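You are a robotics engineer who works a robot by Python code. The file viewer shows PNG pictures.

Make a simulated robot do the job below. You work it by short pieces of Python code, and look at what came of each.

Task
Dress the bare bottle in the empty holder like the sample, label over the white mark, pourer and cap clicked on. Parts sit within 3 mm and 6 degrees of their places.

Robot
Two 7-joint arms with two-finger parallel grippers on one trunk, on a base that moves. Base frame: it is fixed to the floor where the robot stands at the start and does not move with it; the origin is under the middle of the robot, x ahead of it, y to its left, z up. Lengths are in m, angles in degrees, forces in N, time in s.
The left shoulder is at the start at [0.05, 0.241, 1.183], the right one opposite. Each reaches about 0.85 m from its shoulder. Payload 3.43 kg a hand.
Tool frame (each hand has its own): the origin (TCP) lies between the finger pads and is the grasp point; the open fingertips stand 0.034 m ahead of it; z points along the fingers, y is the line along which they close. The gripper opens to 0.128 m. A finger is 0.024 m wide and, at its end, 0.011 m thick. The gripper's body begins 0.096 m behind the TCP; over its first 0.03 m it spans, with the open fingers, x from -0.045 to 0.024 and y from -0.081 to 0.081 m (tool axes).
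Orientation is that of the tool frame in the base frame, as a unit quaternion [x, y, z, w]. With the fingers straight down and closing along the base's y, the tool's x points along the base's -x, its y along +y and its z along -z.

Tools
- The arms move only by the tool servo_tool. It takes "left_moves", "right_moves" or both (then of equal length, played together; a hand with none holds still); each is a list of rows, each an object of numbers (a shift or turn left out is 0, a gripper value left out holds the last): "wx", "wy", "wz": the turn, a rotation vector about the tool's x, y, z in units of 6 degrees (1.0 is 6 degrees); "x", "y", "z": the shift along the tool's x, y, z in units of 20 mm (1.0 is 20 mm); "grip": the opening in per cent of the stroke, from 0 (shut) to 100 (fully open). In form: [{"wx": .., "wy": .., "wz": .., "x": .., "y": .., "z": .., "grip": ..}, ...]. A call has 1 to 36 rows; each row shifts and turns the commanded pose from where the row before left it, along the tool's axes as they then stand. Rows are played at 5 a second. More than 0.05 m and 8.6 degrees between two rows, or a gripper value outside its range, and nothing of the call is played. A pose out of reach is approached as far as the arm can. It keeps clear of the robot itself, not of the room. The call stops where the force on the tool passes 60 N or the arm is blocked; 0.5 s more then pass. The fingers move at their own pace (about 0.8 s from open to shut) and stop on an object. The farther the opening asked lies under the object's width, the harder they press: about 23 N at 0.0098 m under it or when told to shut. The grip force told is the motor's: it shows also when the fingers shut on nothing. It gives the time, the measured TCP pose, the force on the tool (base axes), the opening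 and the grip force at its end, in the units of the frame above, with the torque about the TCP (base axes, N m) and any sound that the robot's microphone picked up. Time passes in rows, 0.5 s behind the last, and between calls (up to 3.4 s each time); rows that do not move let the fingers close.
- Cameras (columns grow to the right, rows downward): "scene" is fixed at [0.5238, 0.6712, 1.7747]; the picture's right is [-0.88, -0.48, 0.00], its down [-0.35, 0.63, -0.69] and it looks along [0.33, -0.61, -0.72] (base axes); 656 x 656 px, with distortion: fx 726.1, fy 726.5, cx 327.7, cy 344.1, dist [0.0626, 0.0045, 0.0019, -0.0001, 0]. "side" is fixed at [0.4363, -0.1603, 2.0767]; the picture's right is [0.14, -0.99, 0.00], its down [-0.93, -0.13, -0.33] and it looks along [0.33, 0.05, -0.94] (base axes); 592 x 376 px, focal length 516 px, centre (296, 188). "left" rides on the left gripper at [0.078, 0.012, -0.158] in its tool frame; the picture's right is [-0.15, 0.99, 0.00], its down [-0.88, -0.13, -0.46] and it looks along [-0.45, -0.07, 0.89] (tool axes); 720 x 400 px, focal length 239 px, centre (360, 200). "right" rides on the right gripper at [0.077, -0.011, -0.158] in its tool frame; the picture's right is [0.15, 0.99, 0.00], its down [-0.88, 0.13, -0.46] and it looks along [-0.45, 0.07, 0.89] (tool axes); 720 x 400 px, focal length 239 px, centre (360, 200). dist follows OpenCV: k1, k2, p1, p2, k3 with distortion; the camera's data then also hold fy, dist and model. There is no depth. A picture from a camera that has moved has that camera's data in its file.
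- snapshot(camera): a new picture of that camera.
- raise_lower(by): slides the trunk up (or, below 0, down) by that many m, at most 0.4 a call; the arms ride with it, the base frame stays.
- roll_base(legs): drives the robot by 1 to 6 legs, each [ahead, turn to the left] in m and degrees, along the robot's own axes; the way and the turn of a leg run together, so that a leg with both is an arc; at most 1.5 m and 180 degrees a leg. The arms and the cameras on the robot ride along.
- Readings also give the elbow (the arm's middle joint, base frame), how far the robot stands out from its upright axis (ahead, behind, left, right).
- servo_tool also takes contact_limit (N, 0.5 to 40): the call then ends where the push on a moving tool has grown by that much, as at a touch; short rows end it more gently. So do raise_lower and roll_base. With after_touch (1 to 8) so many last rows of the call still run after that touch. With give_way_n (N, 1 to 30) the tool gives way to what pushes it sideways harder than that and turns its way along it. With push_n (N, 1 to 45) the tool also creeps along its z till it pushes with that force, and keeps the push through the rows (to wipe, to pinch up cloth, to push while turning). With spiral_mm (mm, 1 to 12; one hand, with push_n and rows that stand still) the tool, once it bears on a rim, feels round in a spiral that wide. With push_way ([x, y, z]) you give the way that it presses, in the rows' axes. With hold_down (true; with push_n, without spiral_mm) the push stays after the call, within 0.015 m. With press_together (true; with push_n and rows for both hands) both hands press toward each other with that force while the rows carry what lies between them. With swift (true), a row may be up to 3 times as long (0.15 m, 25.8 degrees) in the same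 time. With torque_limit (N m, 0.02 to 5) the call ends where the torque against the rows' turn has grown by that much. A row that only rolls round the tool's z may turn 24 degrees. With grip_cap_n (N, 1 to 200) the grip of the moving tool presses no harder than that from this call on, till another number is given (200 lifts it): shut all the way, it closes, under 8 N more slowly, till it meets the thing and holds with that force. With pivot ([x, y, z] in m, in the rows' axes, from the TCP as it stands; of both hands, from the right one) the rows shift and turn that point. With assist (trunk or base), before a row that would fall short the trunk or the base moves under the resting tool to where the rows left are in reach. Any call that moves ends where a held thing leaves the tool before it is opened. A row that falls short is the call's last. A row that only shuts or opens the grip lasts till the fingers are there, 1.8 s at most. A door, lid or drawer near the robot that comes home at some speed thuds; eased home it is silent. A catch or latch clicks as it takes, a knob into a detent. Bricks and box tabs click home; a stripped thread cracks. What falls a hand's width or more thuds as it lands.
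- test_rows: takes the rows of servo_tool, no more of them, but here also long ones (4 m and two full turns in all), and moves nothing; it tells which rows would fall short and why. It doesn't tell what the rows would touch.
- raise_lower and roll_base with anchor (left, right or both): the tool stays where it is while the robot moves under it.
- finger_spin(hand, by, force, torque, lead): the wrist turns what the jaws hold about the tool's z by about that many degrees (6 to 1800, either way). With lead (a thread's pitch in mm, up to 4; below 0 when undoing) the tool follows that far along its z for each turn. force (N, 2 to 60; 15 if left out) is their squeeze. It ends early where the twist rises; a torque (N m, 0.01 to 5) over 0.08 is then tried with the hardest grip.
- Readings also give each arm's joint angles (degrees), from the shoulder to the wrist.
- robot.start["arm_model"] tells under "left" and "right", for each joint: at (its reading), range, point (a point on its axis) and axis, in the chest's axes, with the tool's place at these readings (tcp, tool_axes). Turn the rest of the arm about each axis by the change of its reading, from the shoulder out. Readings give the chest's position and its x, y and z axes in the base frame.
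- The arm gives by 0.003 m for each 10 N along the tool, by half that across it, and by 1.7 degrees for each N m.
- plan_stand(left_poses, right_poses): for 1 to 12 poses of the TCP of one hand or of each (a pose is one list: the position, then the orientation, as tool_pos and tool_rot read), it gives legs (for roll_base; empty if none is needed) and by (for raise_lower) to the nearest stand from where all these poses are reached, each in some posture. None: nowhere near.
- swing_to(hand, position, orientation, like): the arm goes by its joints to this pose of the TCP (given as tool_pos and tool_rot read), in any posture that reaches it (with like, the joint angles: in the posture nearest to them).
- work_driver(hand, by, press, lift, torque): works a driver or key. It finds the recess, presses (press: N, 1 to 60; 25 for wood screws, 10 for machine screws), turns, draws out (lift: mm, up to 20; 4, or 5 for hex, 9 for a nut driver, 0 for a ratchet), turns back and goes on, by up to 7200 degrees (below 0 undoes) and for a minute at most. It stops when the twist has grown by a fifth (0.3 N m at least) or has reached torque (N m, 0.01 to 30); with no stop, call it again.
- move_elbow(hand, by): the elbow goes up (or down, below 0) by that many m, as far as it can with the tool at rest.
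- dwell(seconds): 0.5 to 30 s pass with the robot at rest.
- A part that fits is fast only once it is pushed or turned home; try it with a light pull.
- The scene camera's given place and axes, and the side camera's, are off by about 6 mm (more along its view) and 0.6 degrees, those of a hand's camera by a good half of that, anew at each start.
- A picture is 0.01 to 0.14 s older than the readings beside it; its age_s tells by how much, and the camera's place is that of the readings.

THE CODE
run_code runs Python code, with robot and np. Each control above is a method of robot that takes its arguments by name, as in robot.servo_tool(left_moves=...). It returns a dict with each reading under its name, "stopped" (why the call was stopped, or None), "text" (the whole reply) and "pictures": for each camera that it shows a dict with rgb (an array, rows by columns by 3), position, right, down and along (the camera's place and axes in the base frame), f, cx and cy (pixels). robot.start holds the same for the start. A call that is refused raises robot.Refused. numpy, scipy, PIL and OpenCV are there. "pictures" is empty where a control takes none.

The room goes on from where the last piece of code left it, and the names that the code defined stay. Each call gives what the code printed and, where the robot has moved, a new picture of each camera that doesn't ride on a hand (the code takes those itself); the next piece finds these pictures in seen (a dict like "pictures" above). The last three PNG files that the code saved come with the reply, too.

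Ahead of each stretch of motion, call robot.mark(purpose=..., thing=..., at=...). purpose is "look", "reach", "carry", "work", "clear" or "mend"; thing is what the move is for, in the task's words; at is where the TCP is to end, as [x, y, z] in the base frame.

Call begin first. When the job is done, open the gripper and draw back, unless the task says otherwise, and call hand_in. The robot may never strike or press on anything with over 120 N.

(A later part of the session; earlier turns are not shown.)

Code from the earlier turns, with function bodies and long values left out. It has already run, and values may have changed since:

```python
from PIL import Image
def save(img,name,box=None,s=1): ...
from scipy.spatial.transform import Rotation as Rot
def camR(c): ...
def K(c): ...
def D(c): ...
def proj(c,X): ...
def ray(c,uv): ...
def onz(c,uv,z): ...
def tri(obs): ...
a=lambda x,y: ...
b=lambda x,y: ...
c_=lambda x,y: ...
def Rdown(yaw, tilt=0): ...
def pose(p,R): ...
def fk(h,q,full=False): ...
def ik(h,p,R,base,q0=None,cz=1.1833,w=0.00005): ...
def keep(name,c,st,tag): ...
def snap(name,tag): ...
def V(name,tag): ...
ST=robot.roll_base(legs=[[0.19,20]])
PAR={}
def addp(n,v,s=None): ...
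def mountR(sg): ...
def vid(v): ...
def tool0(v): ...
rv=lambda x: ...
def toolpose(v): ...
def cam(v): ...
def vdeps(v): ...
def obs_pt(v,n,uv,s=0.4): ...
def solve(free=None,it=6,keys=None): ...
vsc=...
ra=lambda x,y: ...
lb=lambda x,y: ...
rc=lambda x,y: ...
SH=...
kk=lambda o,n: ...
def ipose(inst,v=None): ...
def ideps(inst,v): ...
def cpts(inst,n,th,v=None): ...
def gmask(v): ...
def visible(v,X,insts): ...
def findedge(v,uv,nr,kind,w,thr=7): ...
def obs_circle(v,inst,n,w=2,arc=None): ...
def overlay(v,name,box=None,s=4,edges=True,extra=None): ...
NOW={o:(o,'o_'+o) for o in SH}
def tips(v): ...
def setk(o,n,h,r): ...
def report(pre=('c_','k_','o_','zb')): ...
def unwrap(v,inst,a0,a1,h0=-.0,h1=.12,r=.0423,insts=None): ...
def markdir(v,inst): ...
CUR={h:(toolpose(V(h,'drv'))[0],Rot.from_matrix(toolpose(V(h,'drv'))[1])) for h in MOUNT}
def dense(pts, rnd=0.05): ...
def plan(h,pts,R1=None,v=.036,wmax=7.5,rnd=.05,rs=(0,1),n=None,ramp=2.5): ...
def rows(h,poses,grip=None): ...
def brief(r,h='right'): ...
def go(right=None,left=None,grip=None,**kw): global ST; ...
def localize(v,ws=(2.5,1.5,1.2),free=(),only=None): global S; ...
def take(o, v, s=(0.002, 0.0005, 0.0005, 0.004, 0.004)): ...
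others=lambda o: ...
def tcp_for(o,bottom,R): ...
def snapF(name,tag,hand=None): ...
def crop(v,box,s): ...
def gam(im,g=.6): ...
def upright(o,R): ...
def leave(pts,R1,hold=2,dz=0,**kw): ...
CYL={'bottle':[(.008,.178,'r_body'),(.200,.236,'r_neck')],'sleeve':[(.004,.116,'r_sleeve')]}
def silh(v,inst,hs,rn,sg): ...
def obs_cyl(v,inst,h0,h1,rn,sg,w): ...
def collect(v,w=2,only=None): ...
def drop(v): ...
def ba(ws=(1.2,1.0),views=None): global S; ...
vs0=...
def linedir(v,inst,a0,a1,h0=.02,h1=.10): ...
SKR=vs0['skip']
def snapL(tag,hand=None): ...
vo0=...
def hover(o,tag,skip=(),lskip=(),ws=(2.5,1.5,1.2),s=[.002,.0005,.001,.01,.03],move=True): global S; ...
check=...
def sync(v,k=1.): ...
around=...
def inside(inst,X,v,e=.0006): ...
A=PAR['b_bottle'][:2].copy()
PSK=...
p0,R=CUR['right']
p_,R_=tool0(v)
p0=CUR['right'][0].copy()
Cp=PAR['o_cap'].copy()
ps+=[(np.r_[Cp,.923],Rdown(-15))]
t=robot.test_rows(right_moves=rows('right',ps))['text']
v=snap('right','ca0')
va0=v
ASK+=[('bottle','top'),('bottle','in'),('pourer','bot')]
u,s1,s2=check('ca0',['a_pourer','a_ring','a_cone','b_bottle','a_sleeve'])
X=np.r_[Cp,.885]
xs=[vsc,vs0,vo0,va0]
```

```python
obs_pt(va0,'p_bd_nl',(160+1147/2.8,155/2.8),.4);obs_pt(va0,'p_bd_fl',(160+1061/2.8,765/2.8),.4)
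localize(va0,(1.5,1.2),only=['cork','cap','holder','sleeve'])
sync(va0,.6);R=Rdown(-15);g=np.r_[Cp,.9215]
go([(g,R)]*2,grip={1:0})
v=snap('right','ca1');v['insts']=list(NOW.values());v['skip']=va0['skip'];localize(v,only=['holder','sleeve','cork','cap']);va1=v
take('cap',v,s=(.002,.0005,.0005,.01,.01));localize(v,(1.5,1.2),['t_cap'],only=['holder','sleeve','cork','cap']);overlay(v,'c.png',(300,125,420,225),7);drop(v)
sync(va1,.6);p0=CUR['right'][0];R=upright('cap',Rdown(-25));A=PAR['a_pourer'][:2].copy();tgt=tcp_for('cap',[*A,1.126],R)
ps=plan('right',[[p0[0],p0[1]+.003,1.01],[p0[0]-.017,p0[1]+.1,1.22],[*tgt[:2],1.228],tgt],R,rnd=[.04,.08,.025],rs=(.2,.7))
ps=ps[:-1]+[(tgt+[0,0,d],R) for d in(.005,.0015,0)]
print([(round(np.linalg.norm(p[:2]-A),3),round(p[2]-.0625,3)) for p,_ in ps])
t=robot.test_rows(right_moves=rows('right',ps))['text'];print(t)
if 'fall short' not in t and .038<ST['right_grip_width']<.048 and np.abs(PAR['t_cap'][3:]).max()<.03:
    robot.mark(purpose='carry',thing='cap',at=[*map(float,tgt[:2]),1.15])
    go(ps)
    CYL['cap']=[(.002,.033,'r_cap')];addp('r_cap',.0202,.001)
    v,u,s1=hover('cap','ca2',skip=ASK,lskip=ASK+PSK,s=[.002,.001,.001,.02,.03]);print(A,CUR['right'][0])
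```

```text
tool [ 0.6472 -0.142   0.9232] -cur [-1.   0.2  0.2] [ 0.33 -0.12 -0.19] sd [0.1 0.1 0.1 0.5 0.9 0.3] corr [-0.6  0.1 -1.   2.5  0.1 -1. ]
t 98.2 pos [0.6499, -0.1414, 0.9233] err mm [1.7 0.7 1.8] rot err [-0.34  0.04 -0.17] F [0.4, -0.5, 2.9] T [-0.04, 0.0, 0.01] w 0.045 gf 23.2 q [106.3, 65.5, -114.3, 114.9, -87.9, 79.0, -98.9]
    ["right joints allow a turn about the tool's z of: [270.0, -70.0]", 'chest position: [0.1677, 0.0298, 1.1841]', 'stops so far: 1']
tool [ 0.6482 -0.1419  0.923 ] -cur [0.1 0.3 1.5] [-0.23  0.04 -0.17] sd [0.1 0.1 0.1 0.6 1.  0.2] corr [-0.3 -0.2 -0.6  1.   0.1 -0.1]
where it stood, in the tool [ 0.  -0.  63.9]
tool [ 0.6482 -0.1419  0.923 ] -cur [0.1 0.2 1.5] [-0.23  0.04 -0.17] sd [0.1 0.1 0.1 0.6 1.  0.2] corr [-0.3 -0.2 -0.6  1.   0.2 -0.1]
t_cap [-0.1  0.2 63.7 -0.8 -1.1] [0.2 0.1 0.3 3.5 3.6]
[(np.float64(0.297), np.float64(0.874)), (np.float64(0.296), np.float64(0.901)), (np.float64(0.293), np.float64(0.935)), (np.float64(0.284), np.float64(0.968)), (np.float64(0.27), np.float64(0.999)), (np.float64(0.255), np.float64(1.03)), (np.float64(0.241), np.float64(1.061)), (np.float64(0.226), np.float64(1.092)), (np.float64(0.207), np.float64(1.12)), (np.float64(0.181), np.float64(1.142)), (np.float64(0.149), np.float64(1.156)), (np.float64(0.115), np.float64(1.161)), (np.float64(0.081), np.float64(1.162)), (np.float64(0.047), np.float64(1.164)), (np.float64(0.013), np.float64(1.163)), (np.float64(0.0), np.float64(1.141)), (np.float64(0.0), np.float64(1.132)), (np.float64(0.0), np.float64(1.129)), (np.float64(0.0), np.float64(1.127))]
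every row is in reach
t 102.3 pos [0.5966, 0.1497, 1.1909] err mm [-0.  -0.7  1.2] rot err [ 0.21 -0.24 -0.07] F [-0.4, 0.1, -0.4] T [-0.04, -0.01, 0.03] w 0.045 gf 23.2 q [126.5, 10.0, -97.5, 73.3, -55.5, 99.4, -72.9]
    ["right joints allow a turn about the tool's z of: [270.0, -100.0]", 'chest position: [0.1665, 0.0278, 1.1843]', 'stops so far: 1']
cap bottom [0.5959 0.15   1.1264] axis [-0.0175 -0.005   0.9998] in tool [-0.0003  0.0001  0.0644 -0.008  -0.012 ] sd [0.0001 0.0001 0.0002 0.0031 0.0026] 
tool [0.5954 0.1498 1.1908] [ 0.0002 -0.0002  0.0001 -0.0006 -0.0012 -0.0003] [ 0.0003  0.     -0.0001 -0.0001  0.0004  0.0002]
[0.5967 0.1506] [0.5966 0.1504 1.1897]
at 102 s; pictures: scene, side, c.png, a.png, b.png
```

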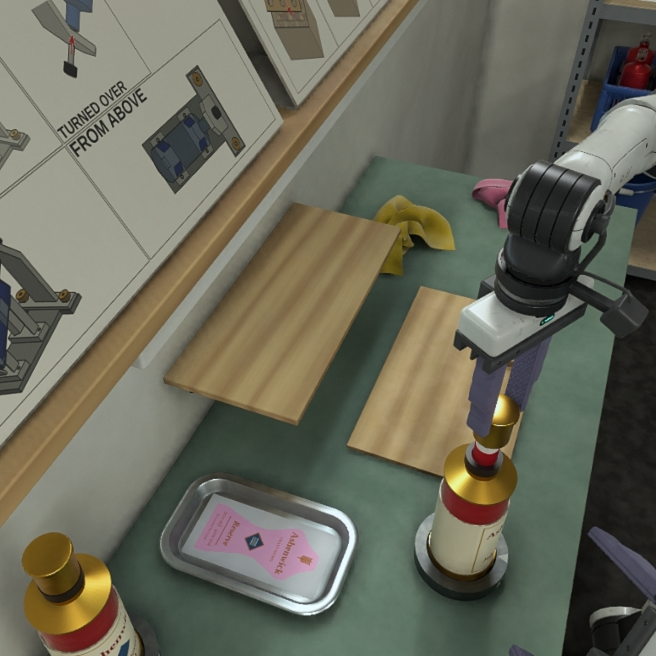

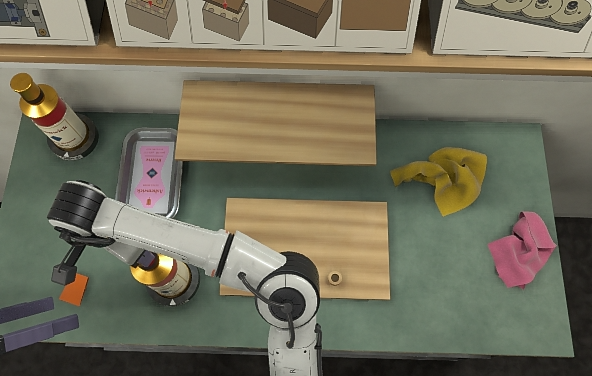

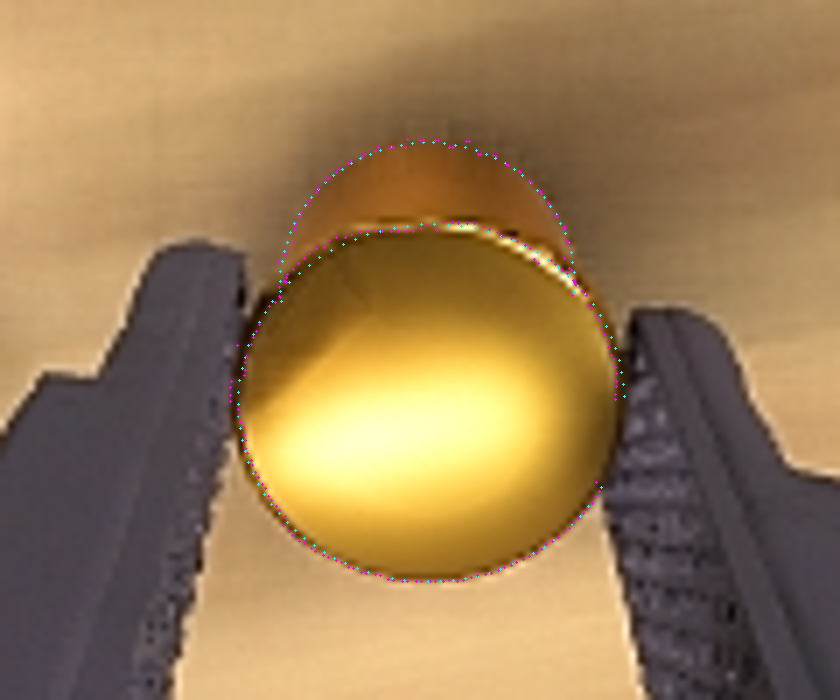

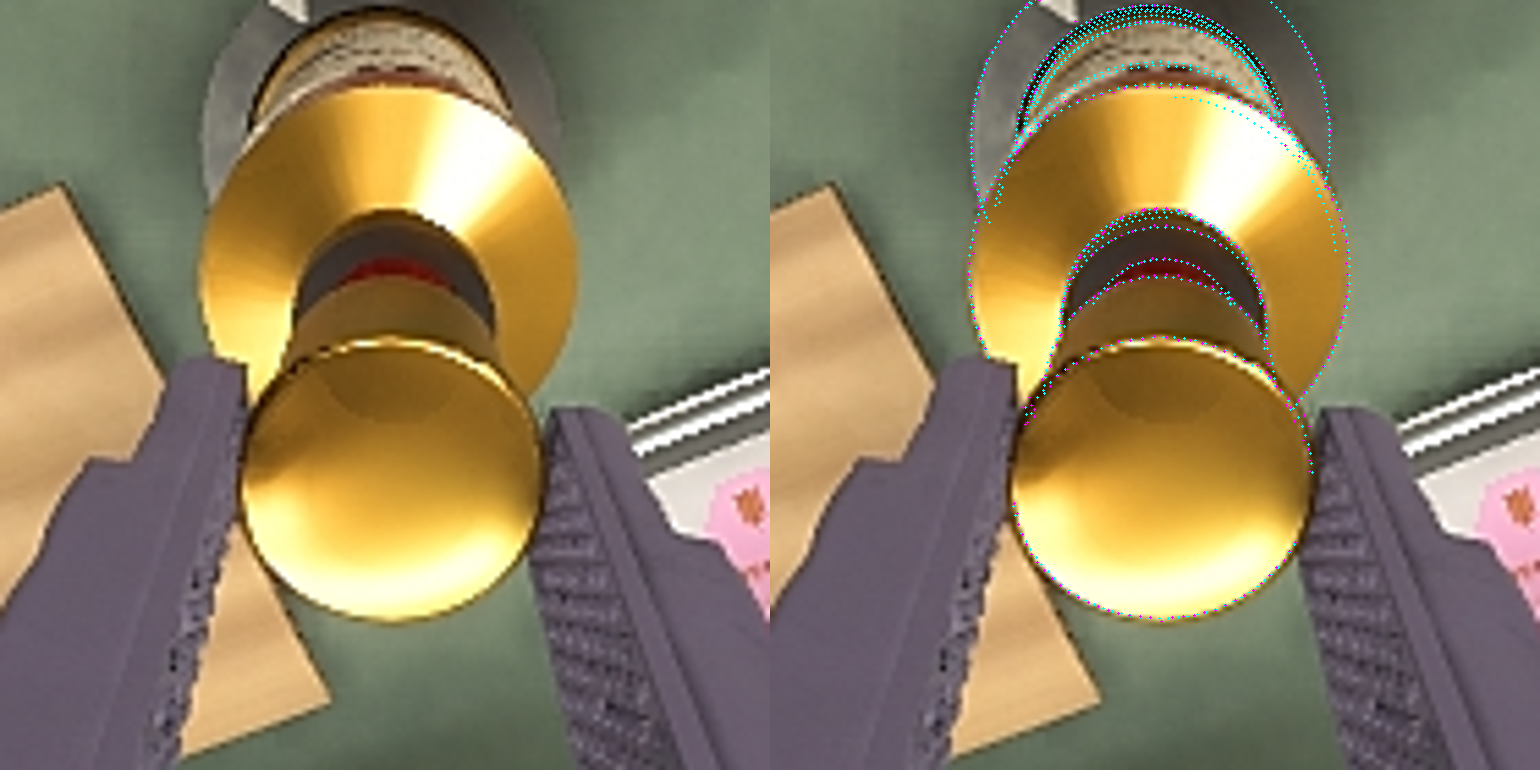

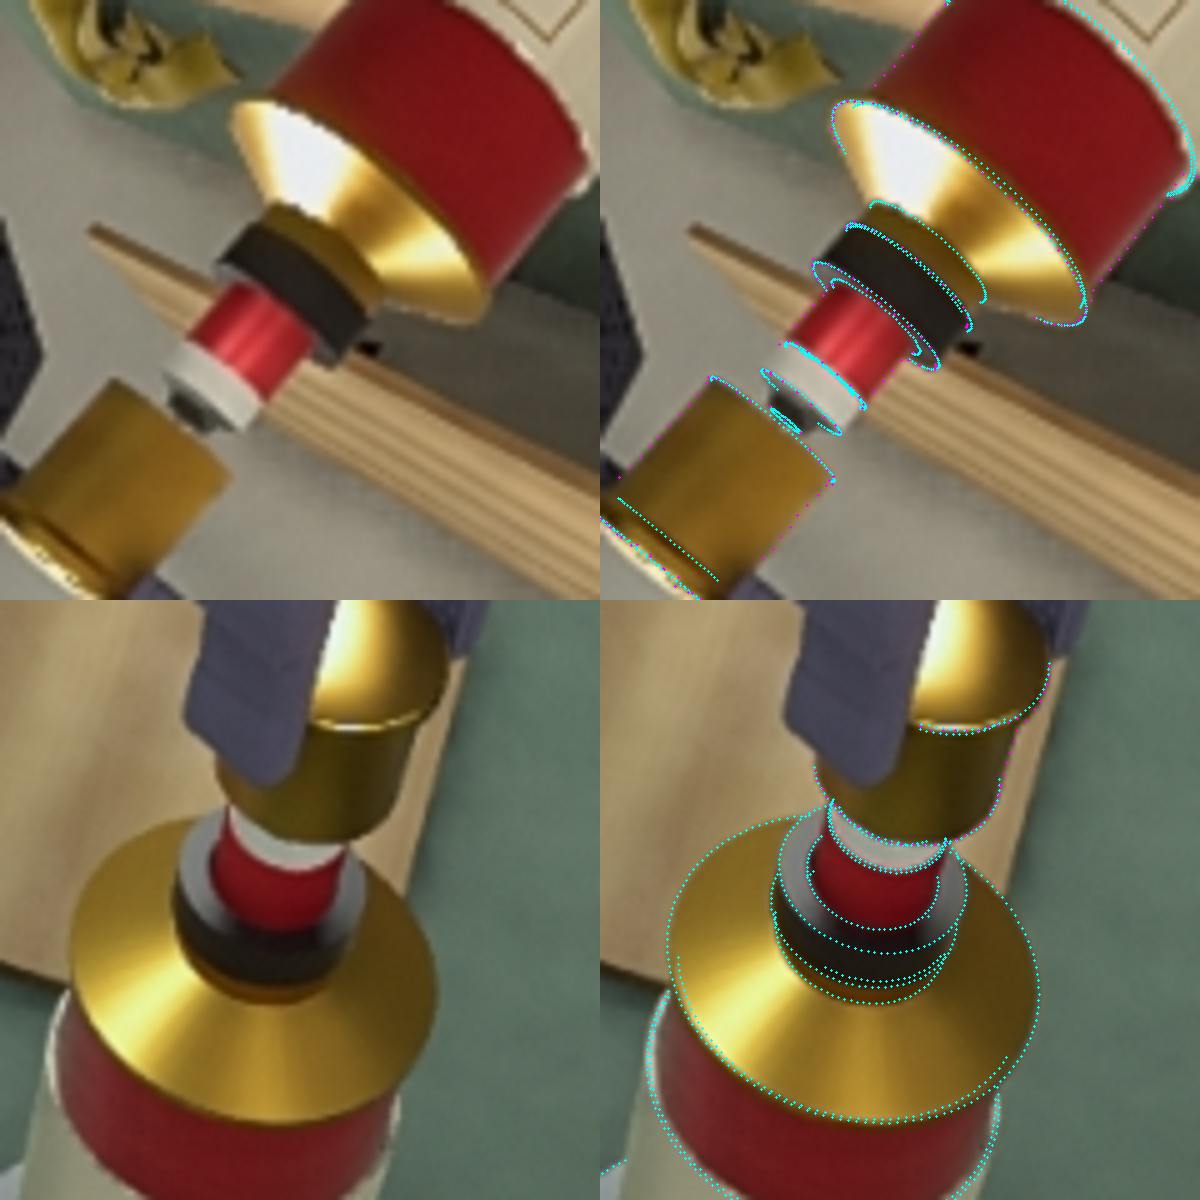

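```python
sync(v,.9);PAR[NOW['cap'][1]][[0,1,3,4]]=[-.0002,.0001,-.004,-.006];R=upright('cap',CUR['right'][1]);A=np.array([.5967,.1507])
zs=[1.123,1.120,1.1175,1.1155,1.113,1.110,1.1075,1.1055,1.102,1.097,1.094,1.092,1.0905,1.089,1.0878]
go([(tcp_for('cap',[*A,z],R),R) for z in zs],contact_limit=4)
CSK=[('pourer',n) for n in SH['pourer']]+[('bottle','r_neck'),('ring','in')]
v,u,s1=hover('cap','ca3',skip=ASK+CSK,lskip=ASK+CSK,s=[.002,.001,.001,.02,.03]);print(A,CUR['right'][0])
```

```text
t 105.5 pos [0.5985, 0.151, 1.1529] err mm [1.6 0.2 0.7] rot err [-0.06  0.09 -0.1 ] F [0.4, -0.1, 3.3] T [-0.05, -0.02, -0.03] w 0.045 gf 23.0 q [123.2, 11.2, -98.7, 77.4, -57.4, 95.7, -71.4]
    ["right joints allow a turn about the tool's z of: [270.0, -100.0]", 'chest position: [0.1664, 0.0278, 1.1843]', 'stops so far: 1']
cap bottom [0.5968 0.1503 1.089 ] axis [-0.0039 -0.0027  1.    ] in tool [-0.0001  0.0001  0.0645 -0.0105 -0.0089] sd [0.0001 0.0001 0.0002 0.003  0.0026] 
tool [0.5972 0.1505 1.1534] [-0.0004 -0.0004  0.001  -0.0009 -0.0001  0.0002] [ 0.     -0.      0.0001  0.0003 -0.0002  0.0001]
[0.5967 0.1507] [0.5969 0.1508 1.1522]
at 106 s; pictures: scene, side, a.png, b.png
```

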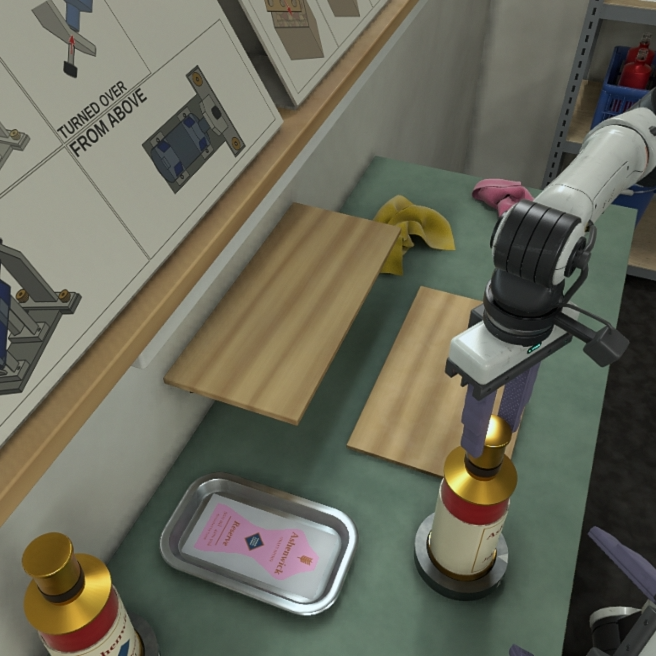

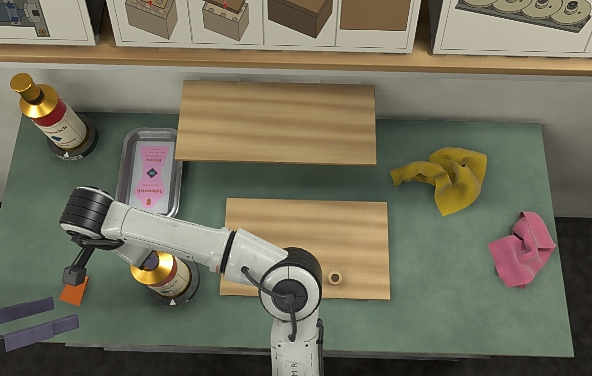

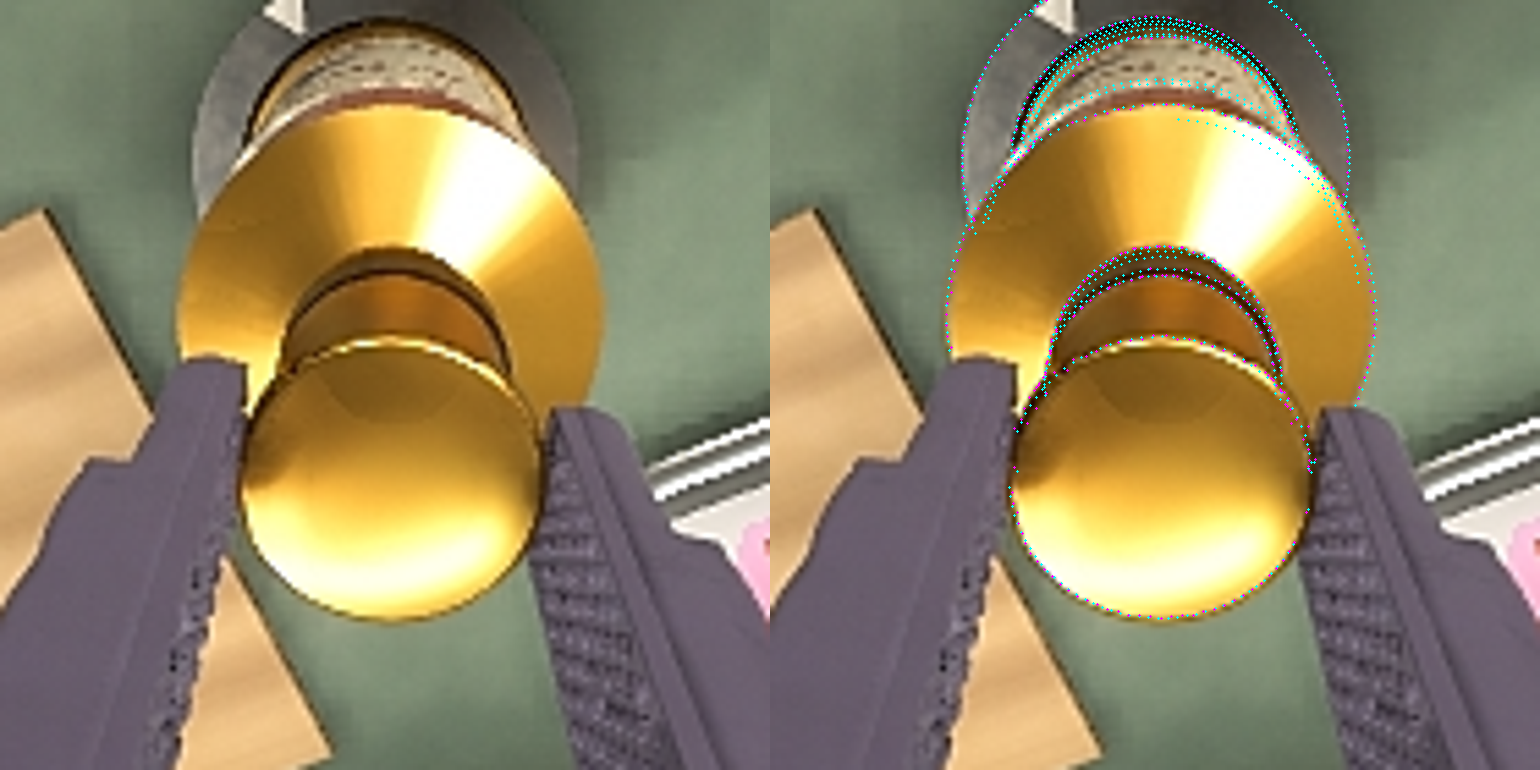

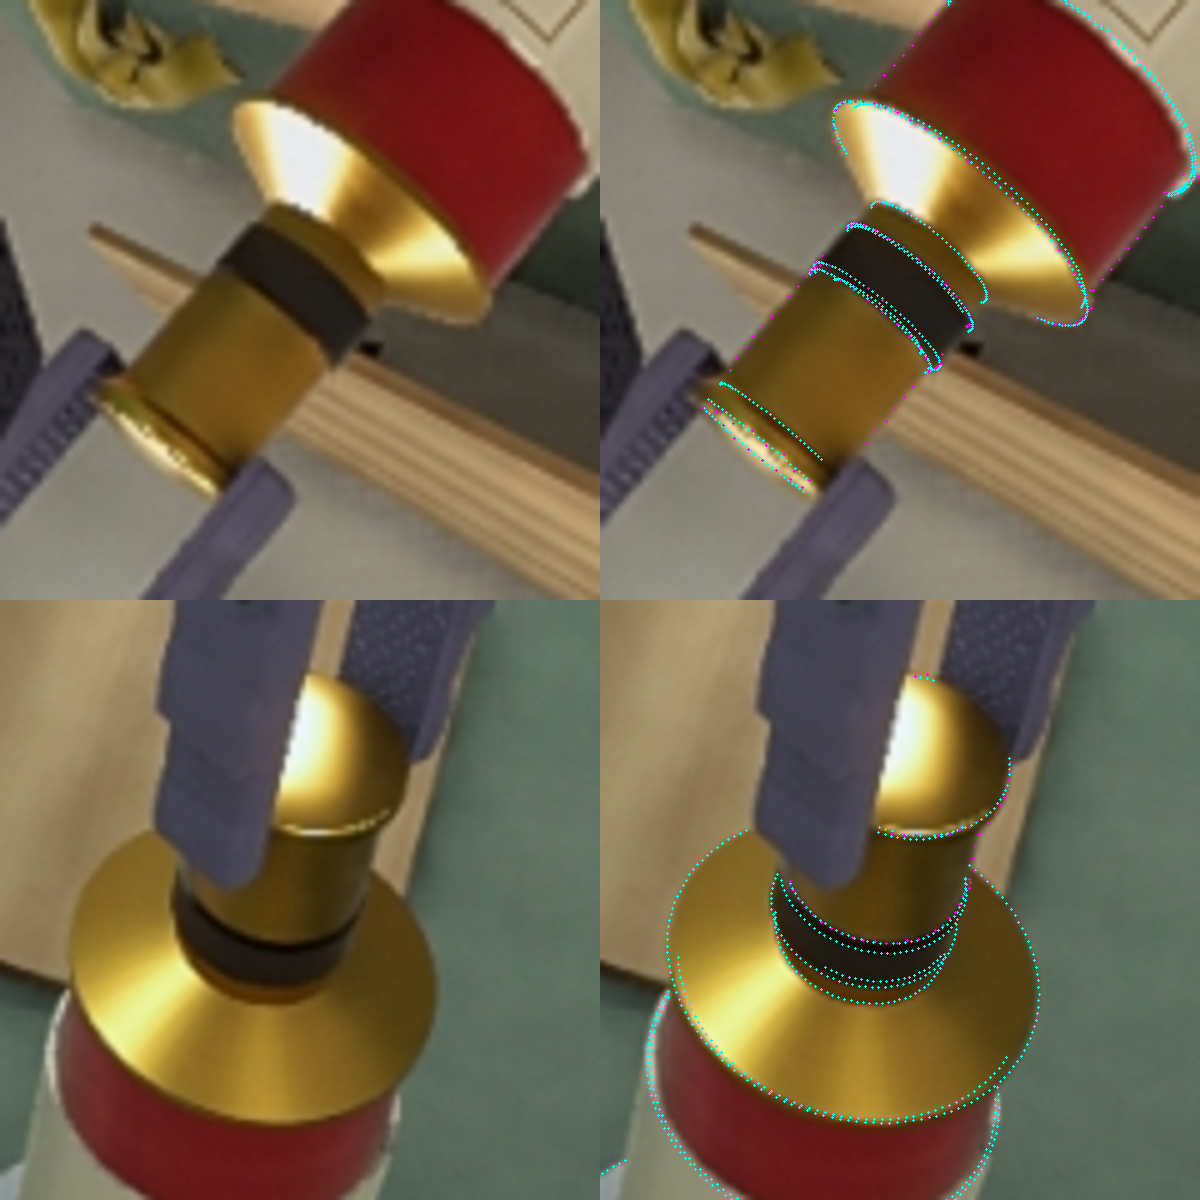

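```python
sync(v);p0,R=CUR['right']
robot.mark(purpose='work',thing='cap',at=[*map(float,p0-[0,0,.001])])
go([(p0,R)]*5,push_n=20)
v,u,s1=hover('cap','ca4',skip=ASK+CSK,lskip=ASK+CSK,s=[.002,.001,.003,.02,.03]);print(A,CUR['right'][0])
```

```text
t 106.7 pos [0.5981, 0.1506, 1.1511] err mm [ 0.9  0.1 -2.3] rot err [ 0.47 -0.21  0.06] F [0.0, -0.1, 19.4] T [-0.04, 0.03, 0.02] w 0.045 gf 22.9 q [123.0, 11.5, -98.6, 78.0, -57.8, 95.2, -71.1]
    ['left_mean force: [-0.13, 0.0, -0.05]', 'right_mean force: [-0.18, -0.73, 14.67]', "right joints allow a turn about the tool's z of: [270.0, -100.0]", 'chest position: [0.1657, 0.0276, 1.1846]', 'heard: snap', 'stops so far: 1']
cap bottom [0.5967 0.1503 1.0876] axis [-0.014  -0.0004  0.9999] in tool [-0.0007 -0.0001  0.0645 -0.0048 -0.0184] sd [0.0001 0.0001 0.0002 0.003  0.0026] 
tool [0.5964 0.1504 1.1521] [-0.0002 -0.0009  0.0007 -0.0018 -0.     -0.0011] [-0.0008 -0.0004  0.0003  0.0007 -0.0004 -0.0002]
[0.5967 0.1507] [0.5981 0.1506 1.1511]
at 107 s; pictures: scene, side, a.png, b.png
```

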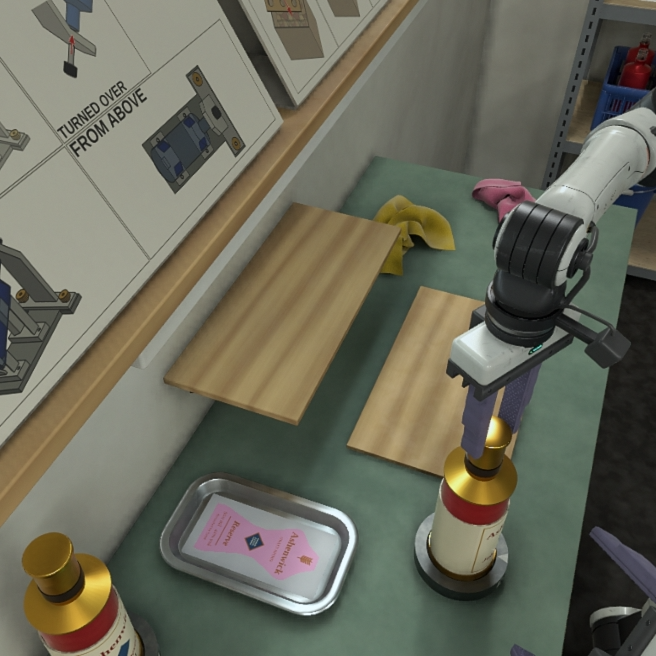

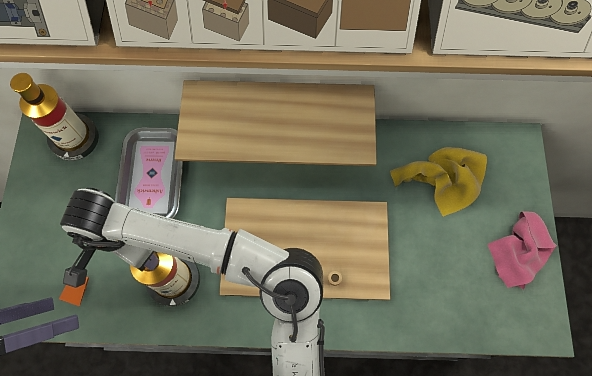

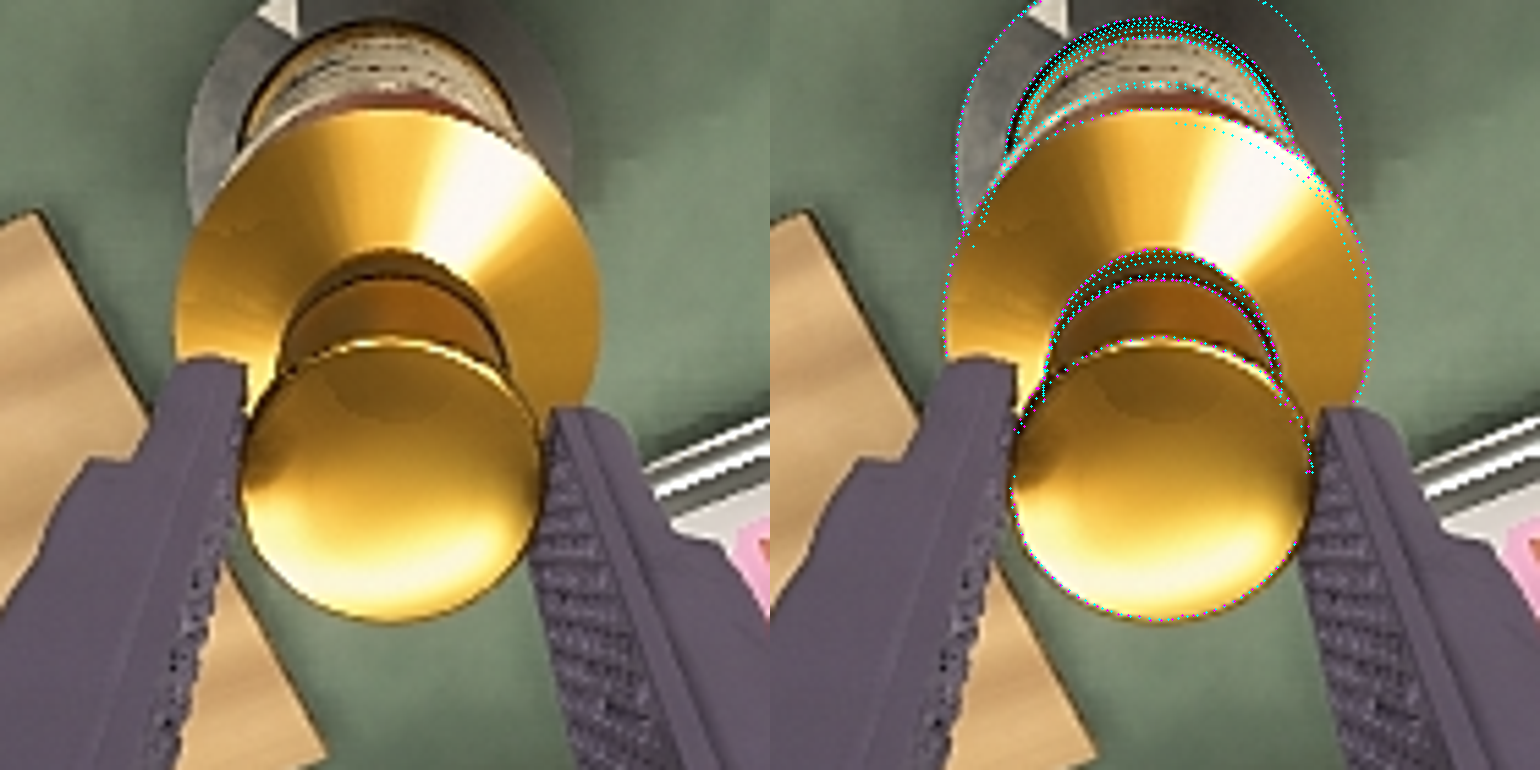

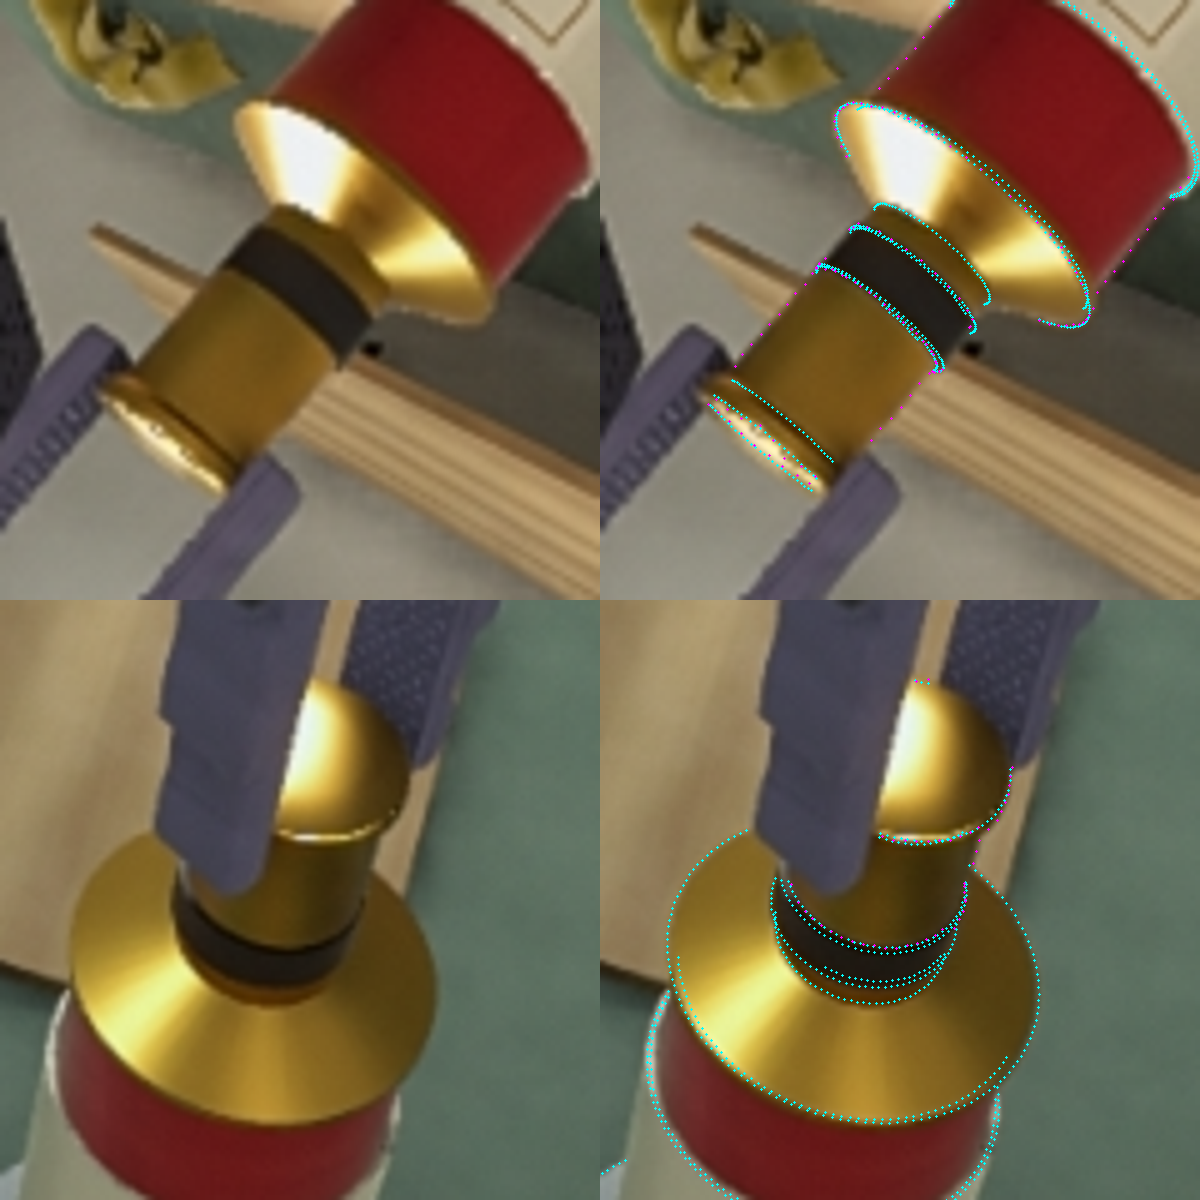

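```python
sync(v);p0,R=CUR['right']
go([(p0+[0,0,.002],R)])
fz=ST['right_force'][2]
if fz>-2:
    d=(fz+3.5)*.0003;p0=CUR['right'][0];go([(p0+[0,0,d*.6],R),(p0+[0,0,d],R)])
v,u,s1=hover('cap','ca5',skip=ASK+CSK,lskip=ASK+CSK,s=[.002,.001,.003,.02,.03]);print(A,CUR['right'][0])
```

```text
t 107.4 pos [0.5986, 0.1508, 1.1511] err mm [ 2.2  0.4 -3. ] rot err [-0.03  0.04  0.06] F [-0.8, -1.2, 15.1] T [-0.03, 0.01, 0.02] w 0.045 gf 22.9 q [122.9, 11.4, -98.5, 77.8, -57.8, 95.3, -71.2]
    ["right joints allow a turn about the tool's z of: [270.0, -100.0]", 'chest position: [0.166, 0.0276, 1.1845]', 'stops so far: 1']
t 108.2 pos [0.5982, 0.1512, 1.1523] err mm [ 1.8  0.8 -7.4] rot err [-0.14  0.07  0.06] F [-0.5, 0.5, 3.3] T [0.08, -0.04, 0.02] w 0.045 gf 23.0 q [122.9, 11.3, -98.4, 77.7, -57.8, 95.5, -71.1]
    ["right joints allow a turn about the tool's z of: [270.0, -100.0]", 'chest position: [0.1681, 0.0283, 1.1826]', 'stops so far: 1']
cap bottom [0.597  0.1504 1.0876] axis [-0.0115  0.0003  0.9999] in tool [-0.0008 -0.0001  0.0648 -0.0044 -0.0175] sd [0.0001 0.0001 0.0002 0.0031 0.0026] 
tool [0.5967 0.1506 1.1524] [-0.0011 -0.0008  0.0001  0.0017 -0.0001 -0.0013] [-0.0003 -0.0003  0.0001  0.0007 -0.0011 -0.    ]
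[0.5967 0.1507] [0.5964 0.1504 1.1597]
at 108 s; pictures: scene, side, a.png, b.png
```

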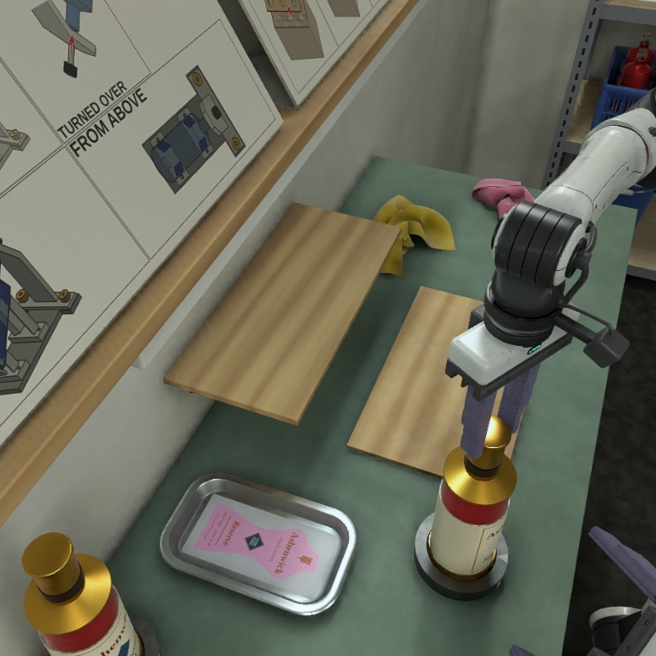

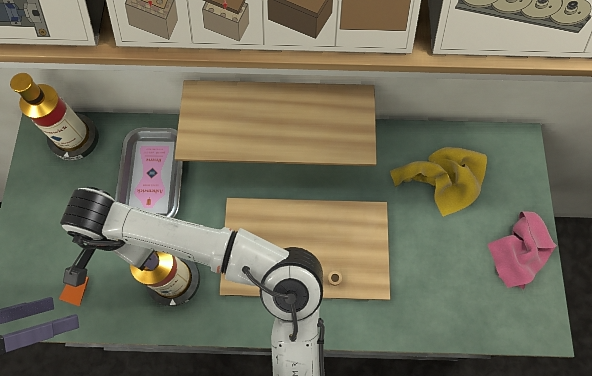

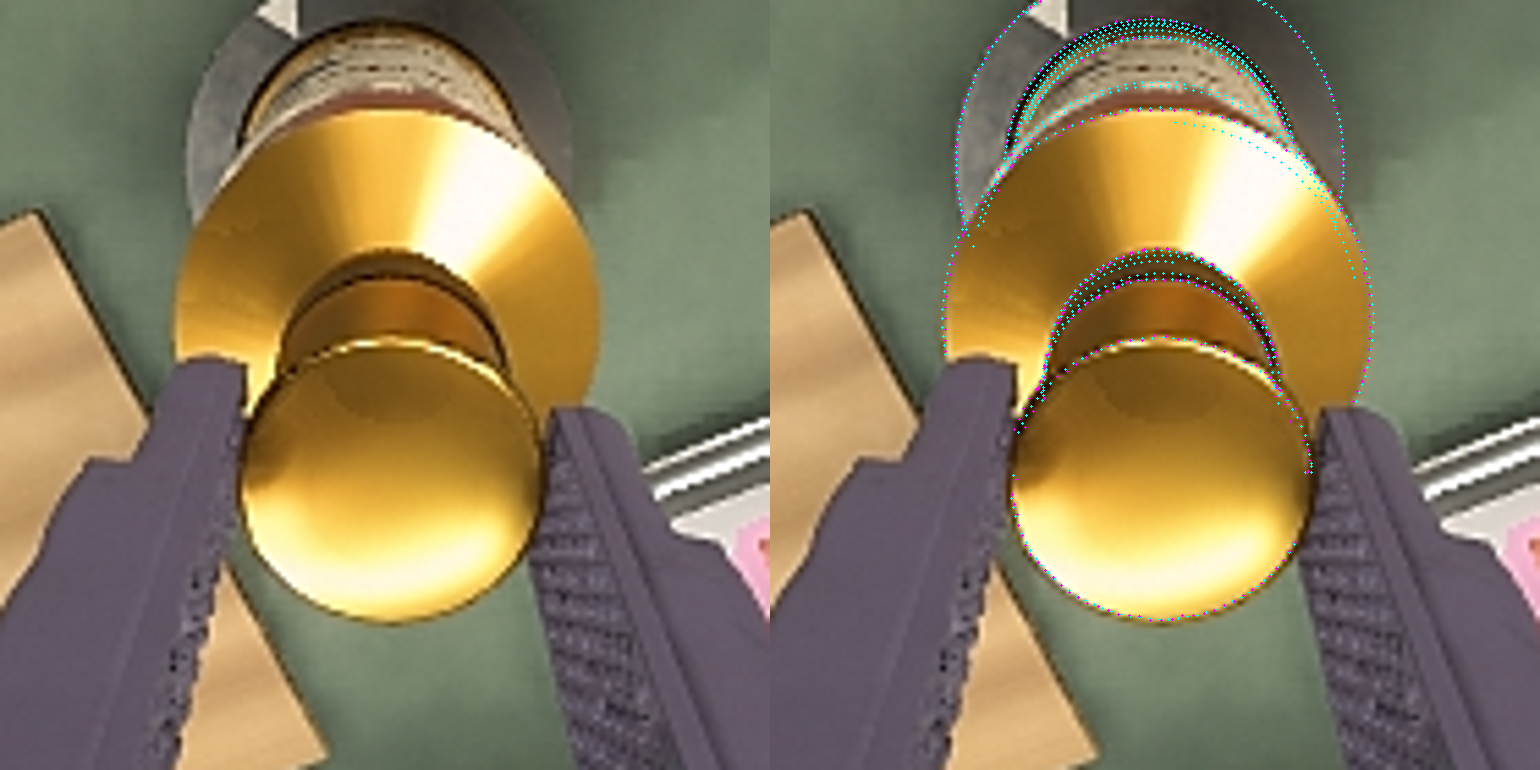

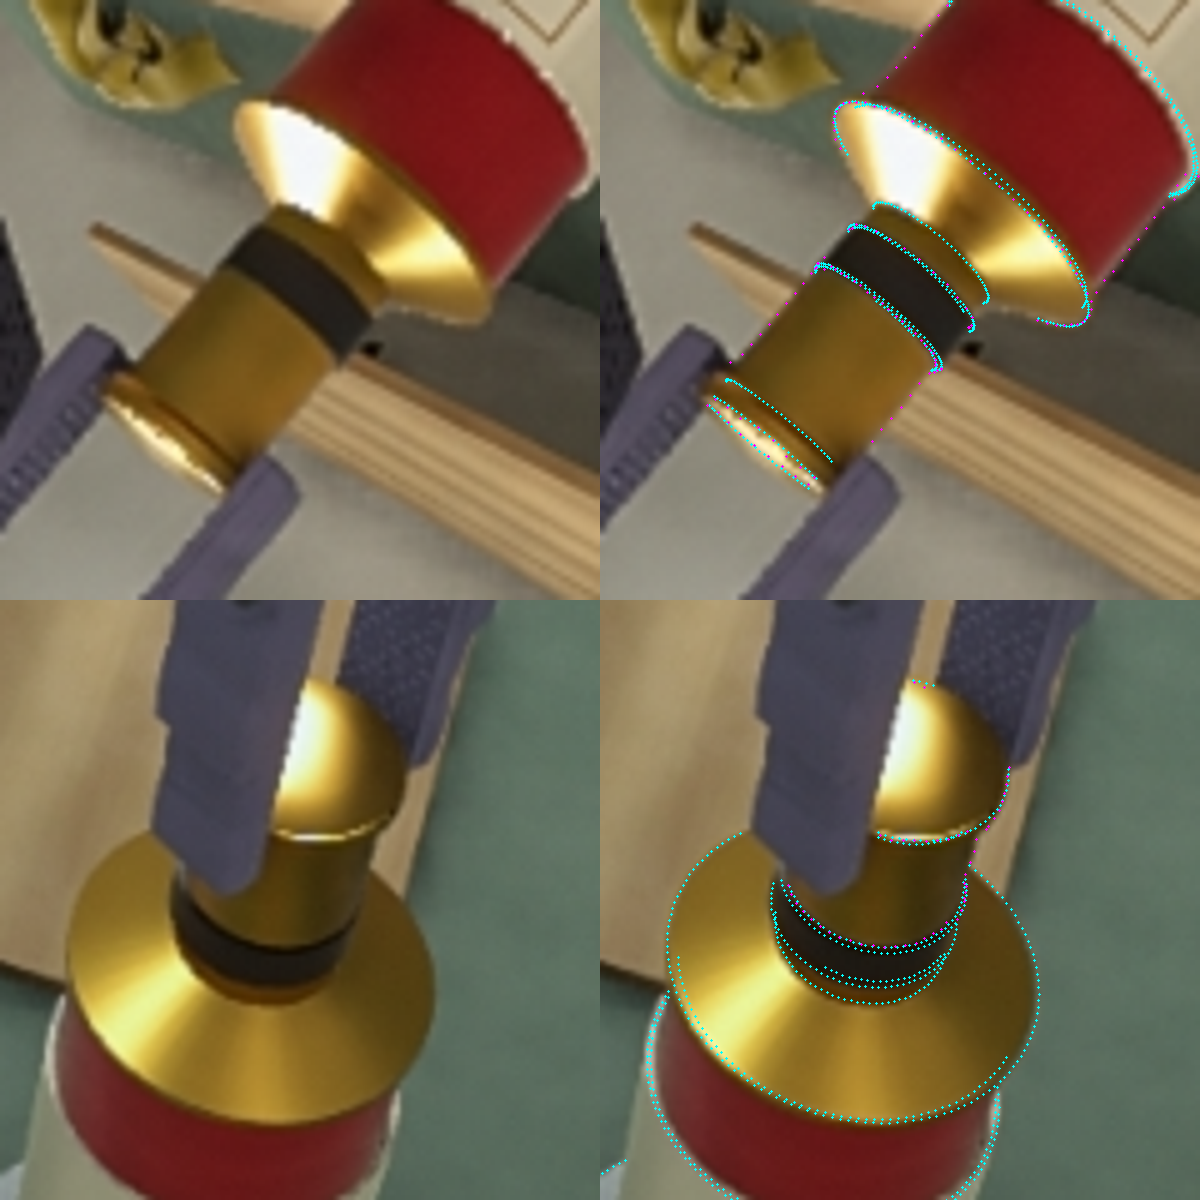

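```python
sync(v);p0,R=CUR['right']
go([(p0+[-.0003,0,.002],R),(p0+[-.0005,0,.0033],R)])
v,u,s1=hover('cap','ca6',skip=ASK+CSK,lskip=ASK+CSK,s=[.002,.001,.003,.02,.03]);print(A,CUR['right'][0])
```

```text
t 108.7 pos [0.598, 0.1507, 1.1524] err mm [ 1.8  0.1 -3.3] rot err [ 0.   -0.05  0.01] F [-0.4, 0.8, -2.8] T [0.22, -0.11, 0.01] w 0.045 gf 23.1 q [123.0, 11.6, -98.3, 78.0, -57.8, 95.4, -71.0]
    ["right joints allow a turn about the tool's z of: [270.0, -100.0]", 'chest position: [0.1684, 0.0285, 1.1826]', 'stops so far: 1']
cap bottom [0.597  0.1502 1.0877] axis [-0.014  -0.0002  0.9999] in tool [-0.0009 -0.0001  0.0648 -0.005  -0.0199] sd [0.0001 0.0001 0.0002 0.0031 0.0026] 
tool [0.5967 0.1504 1.1524] [-0.0004 -0.001   0.0003  0.0001 -0.0009 -0.0003] [ 0.     -0.0001  0.      0.0002 -0.0005  0.0001]
[0.5967 0.1507] [0.5962 0.1506 1.1557]
at 109 s; pictures: scene, side, a.png, b.png
```

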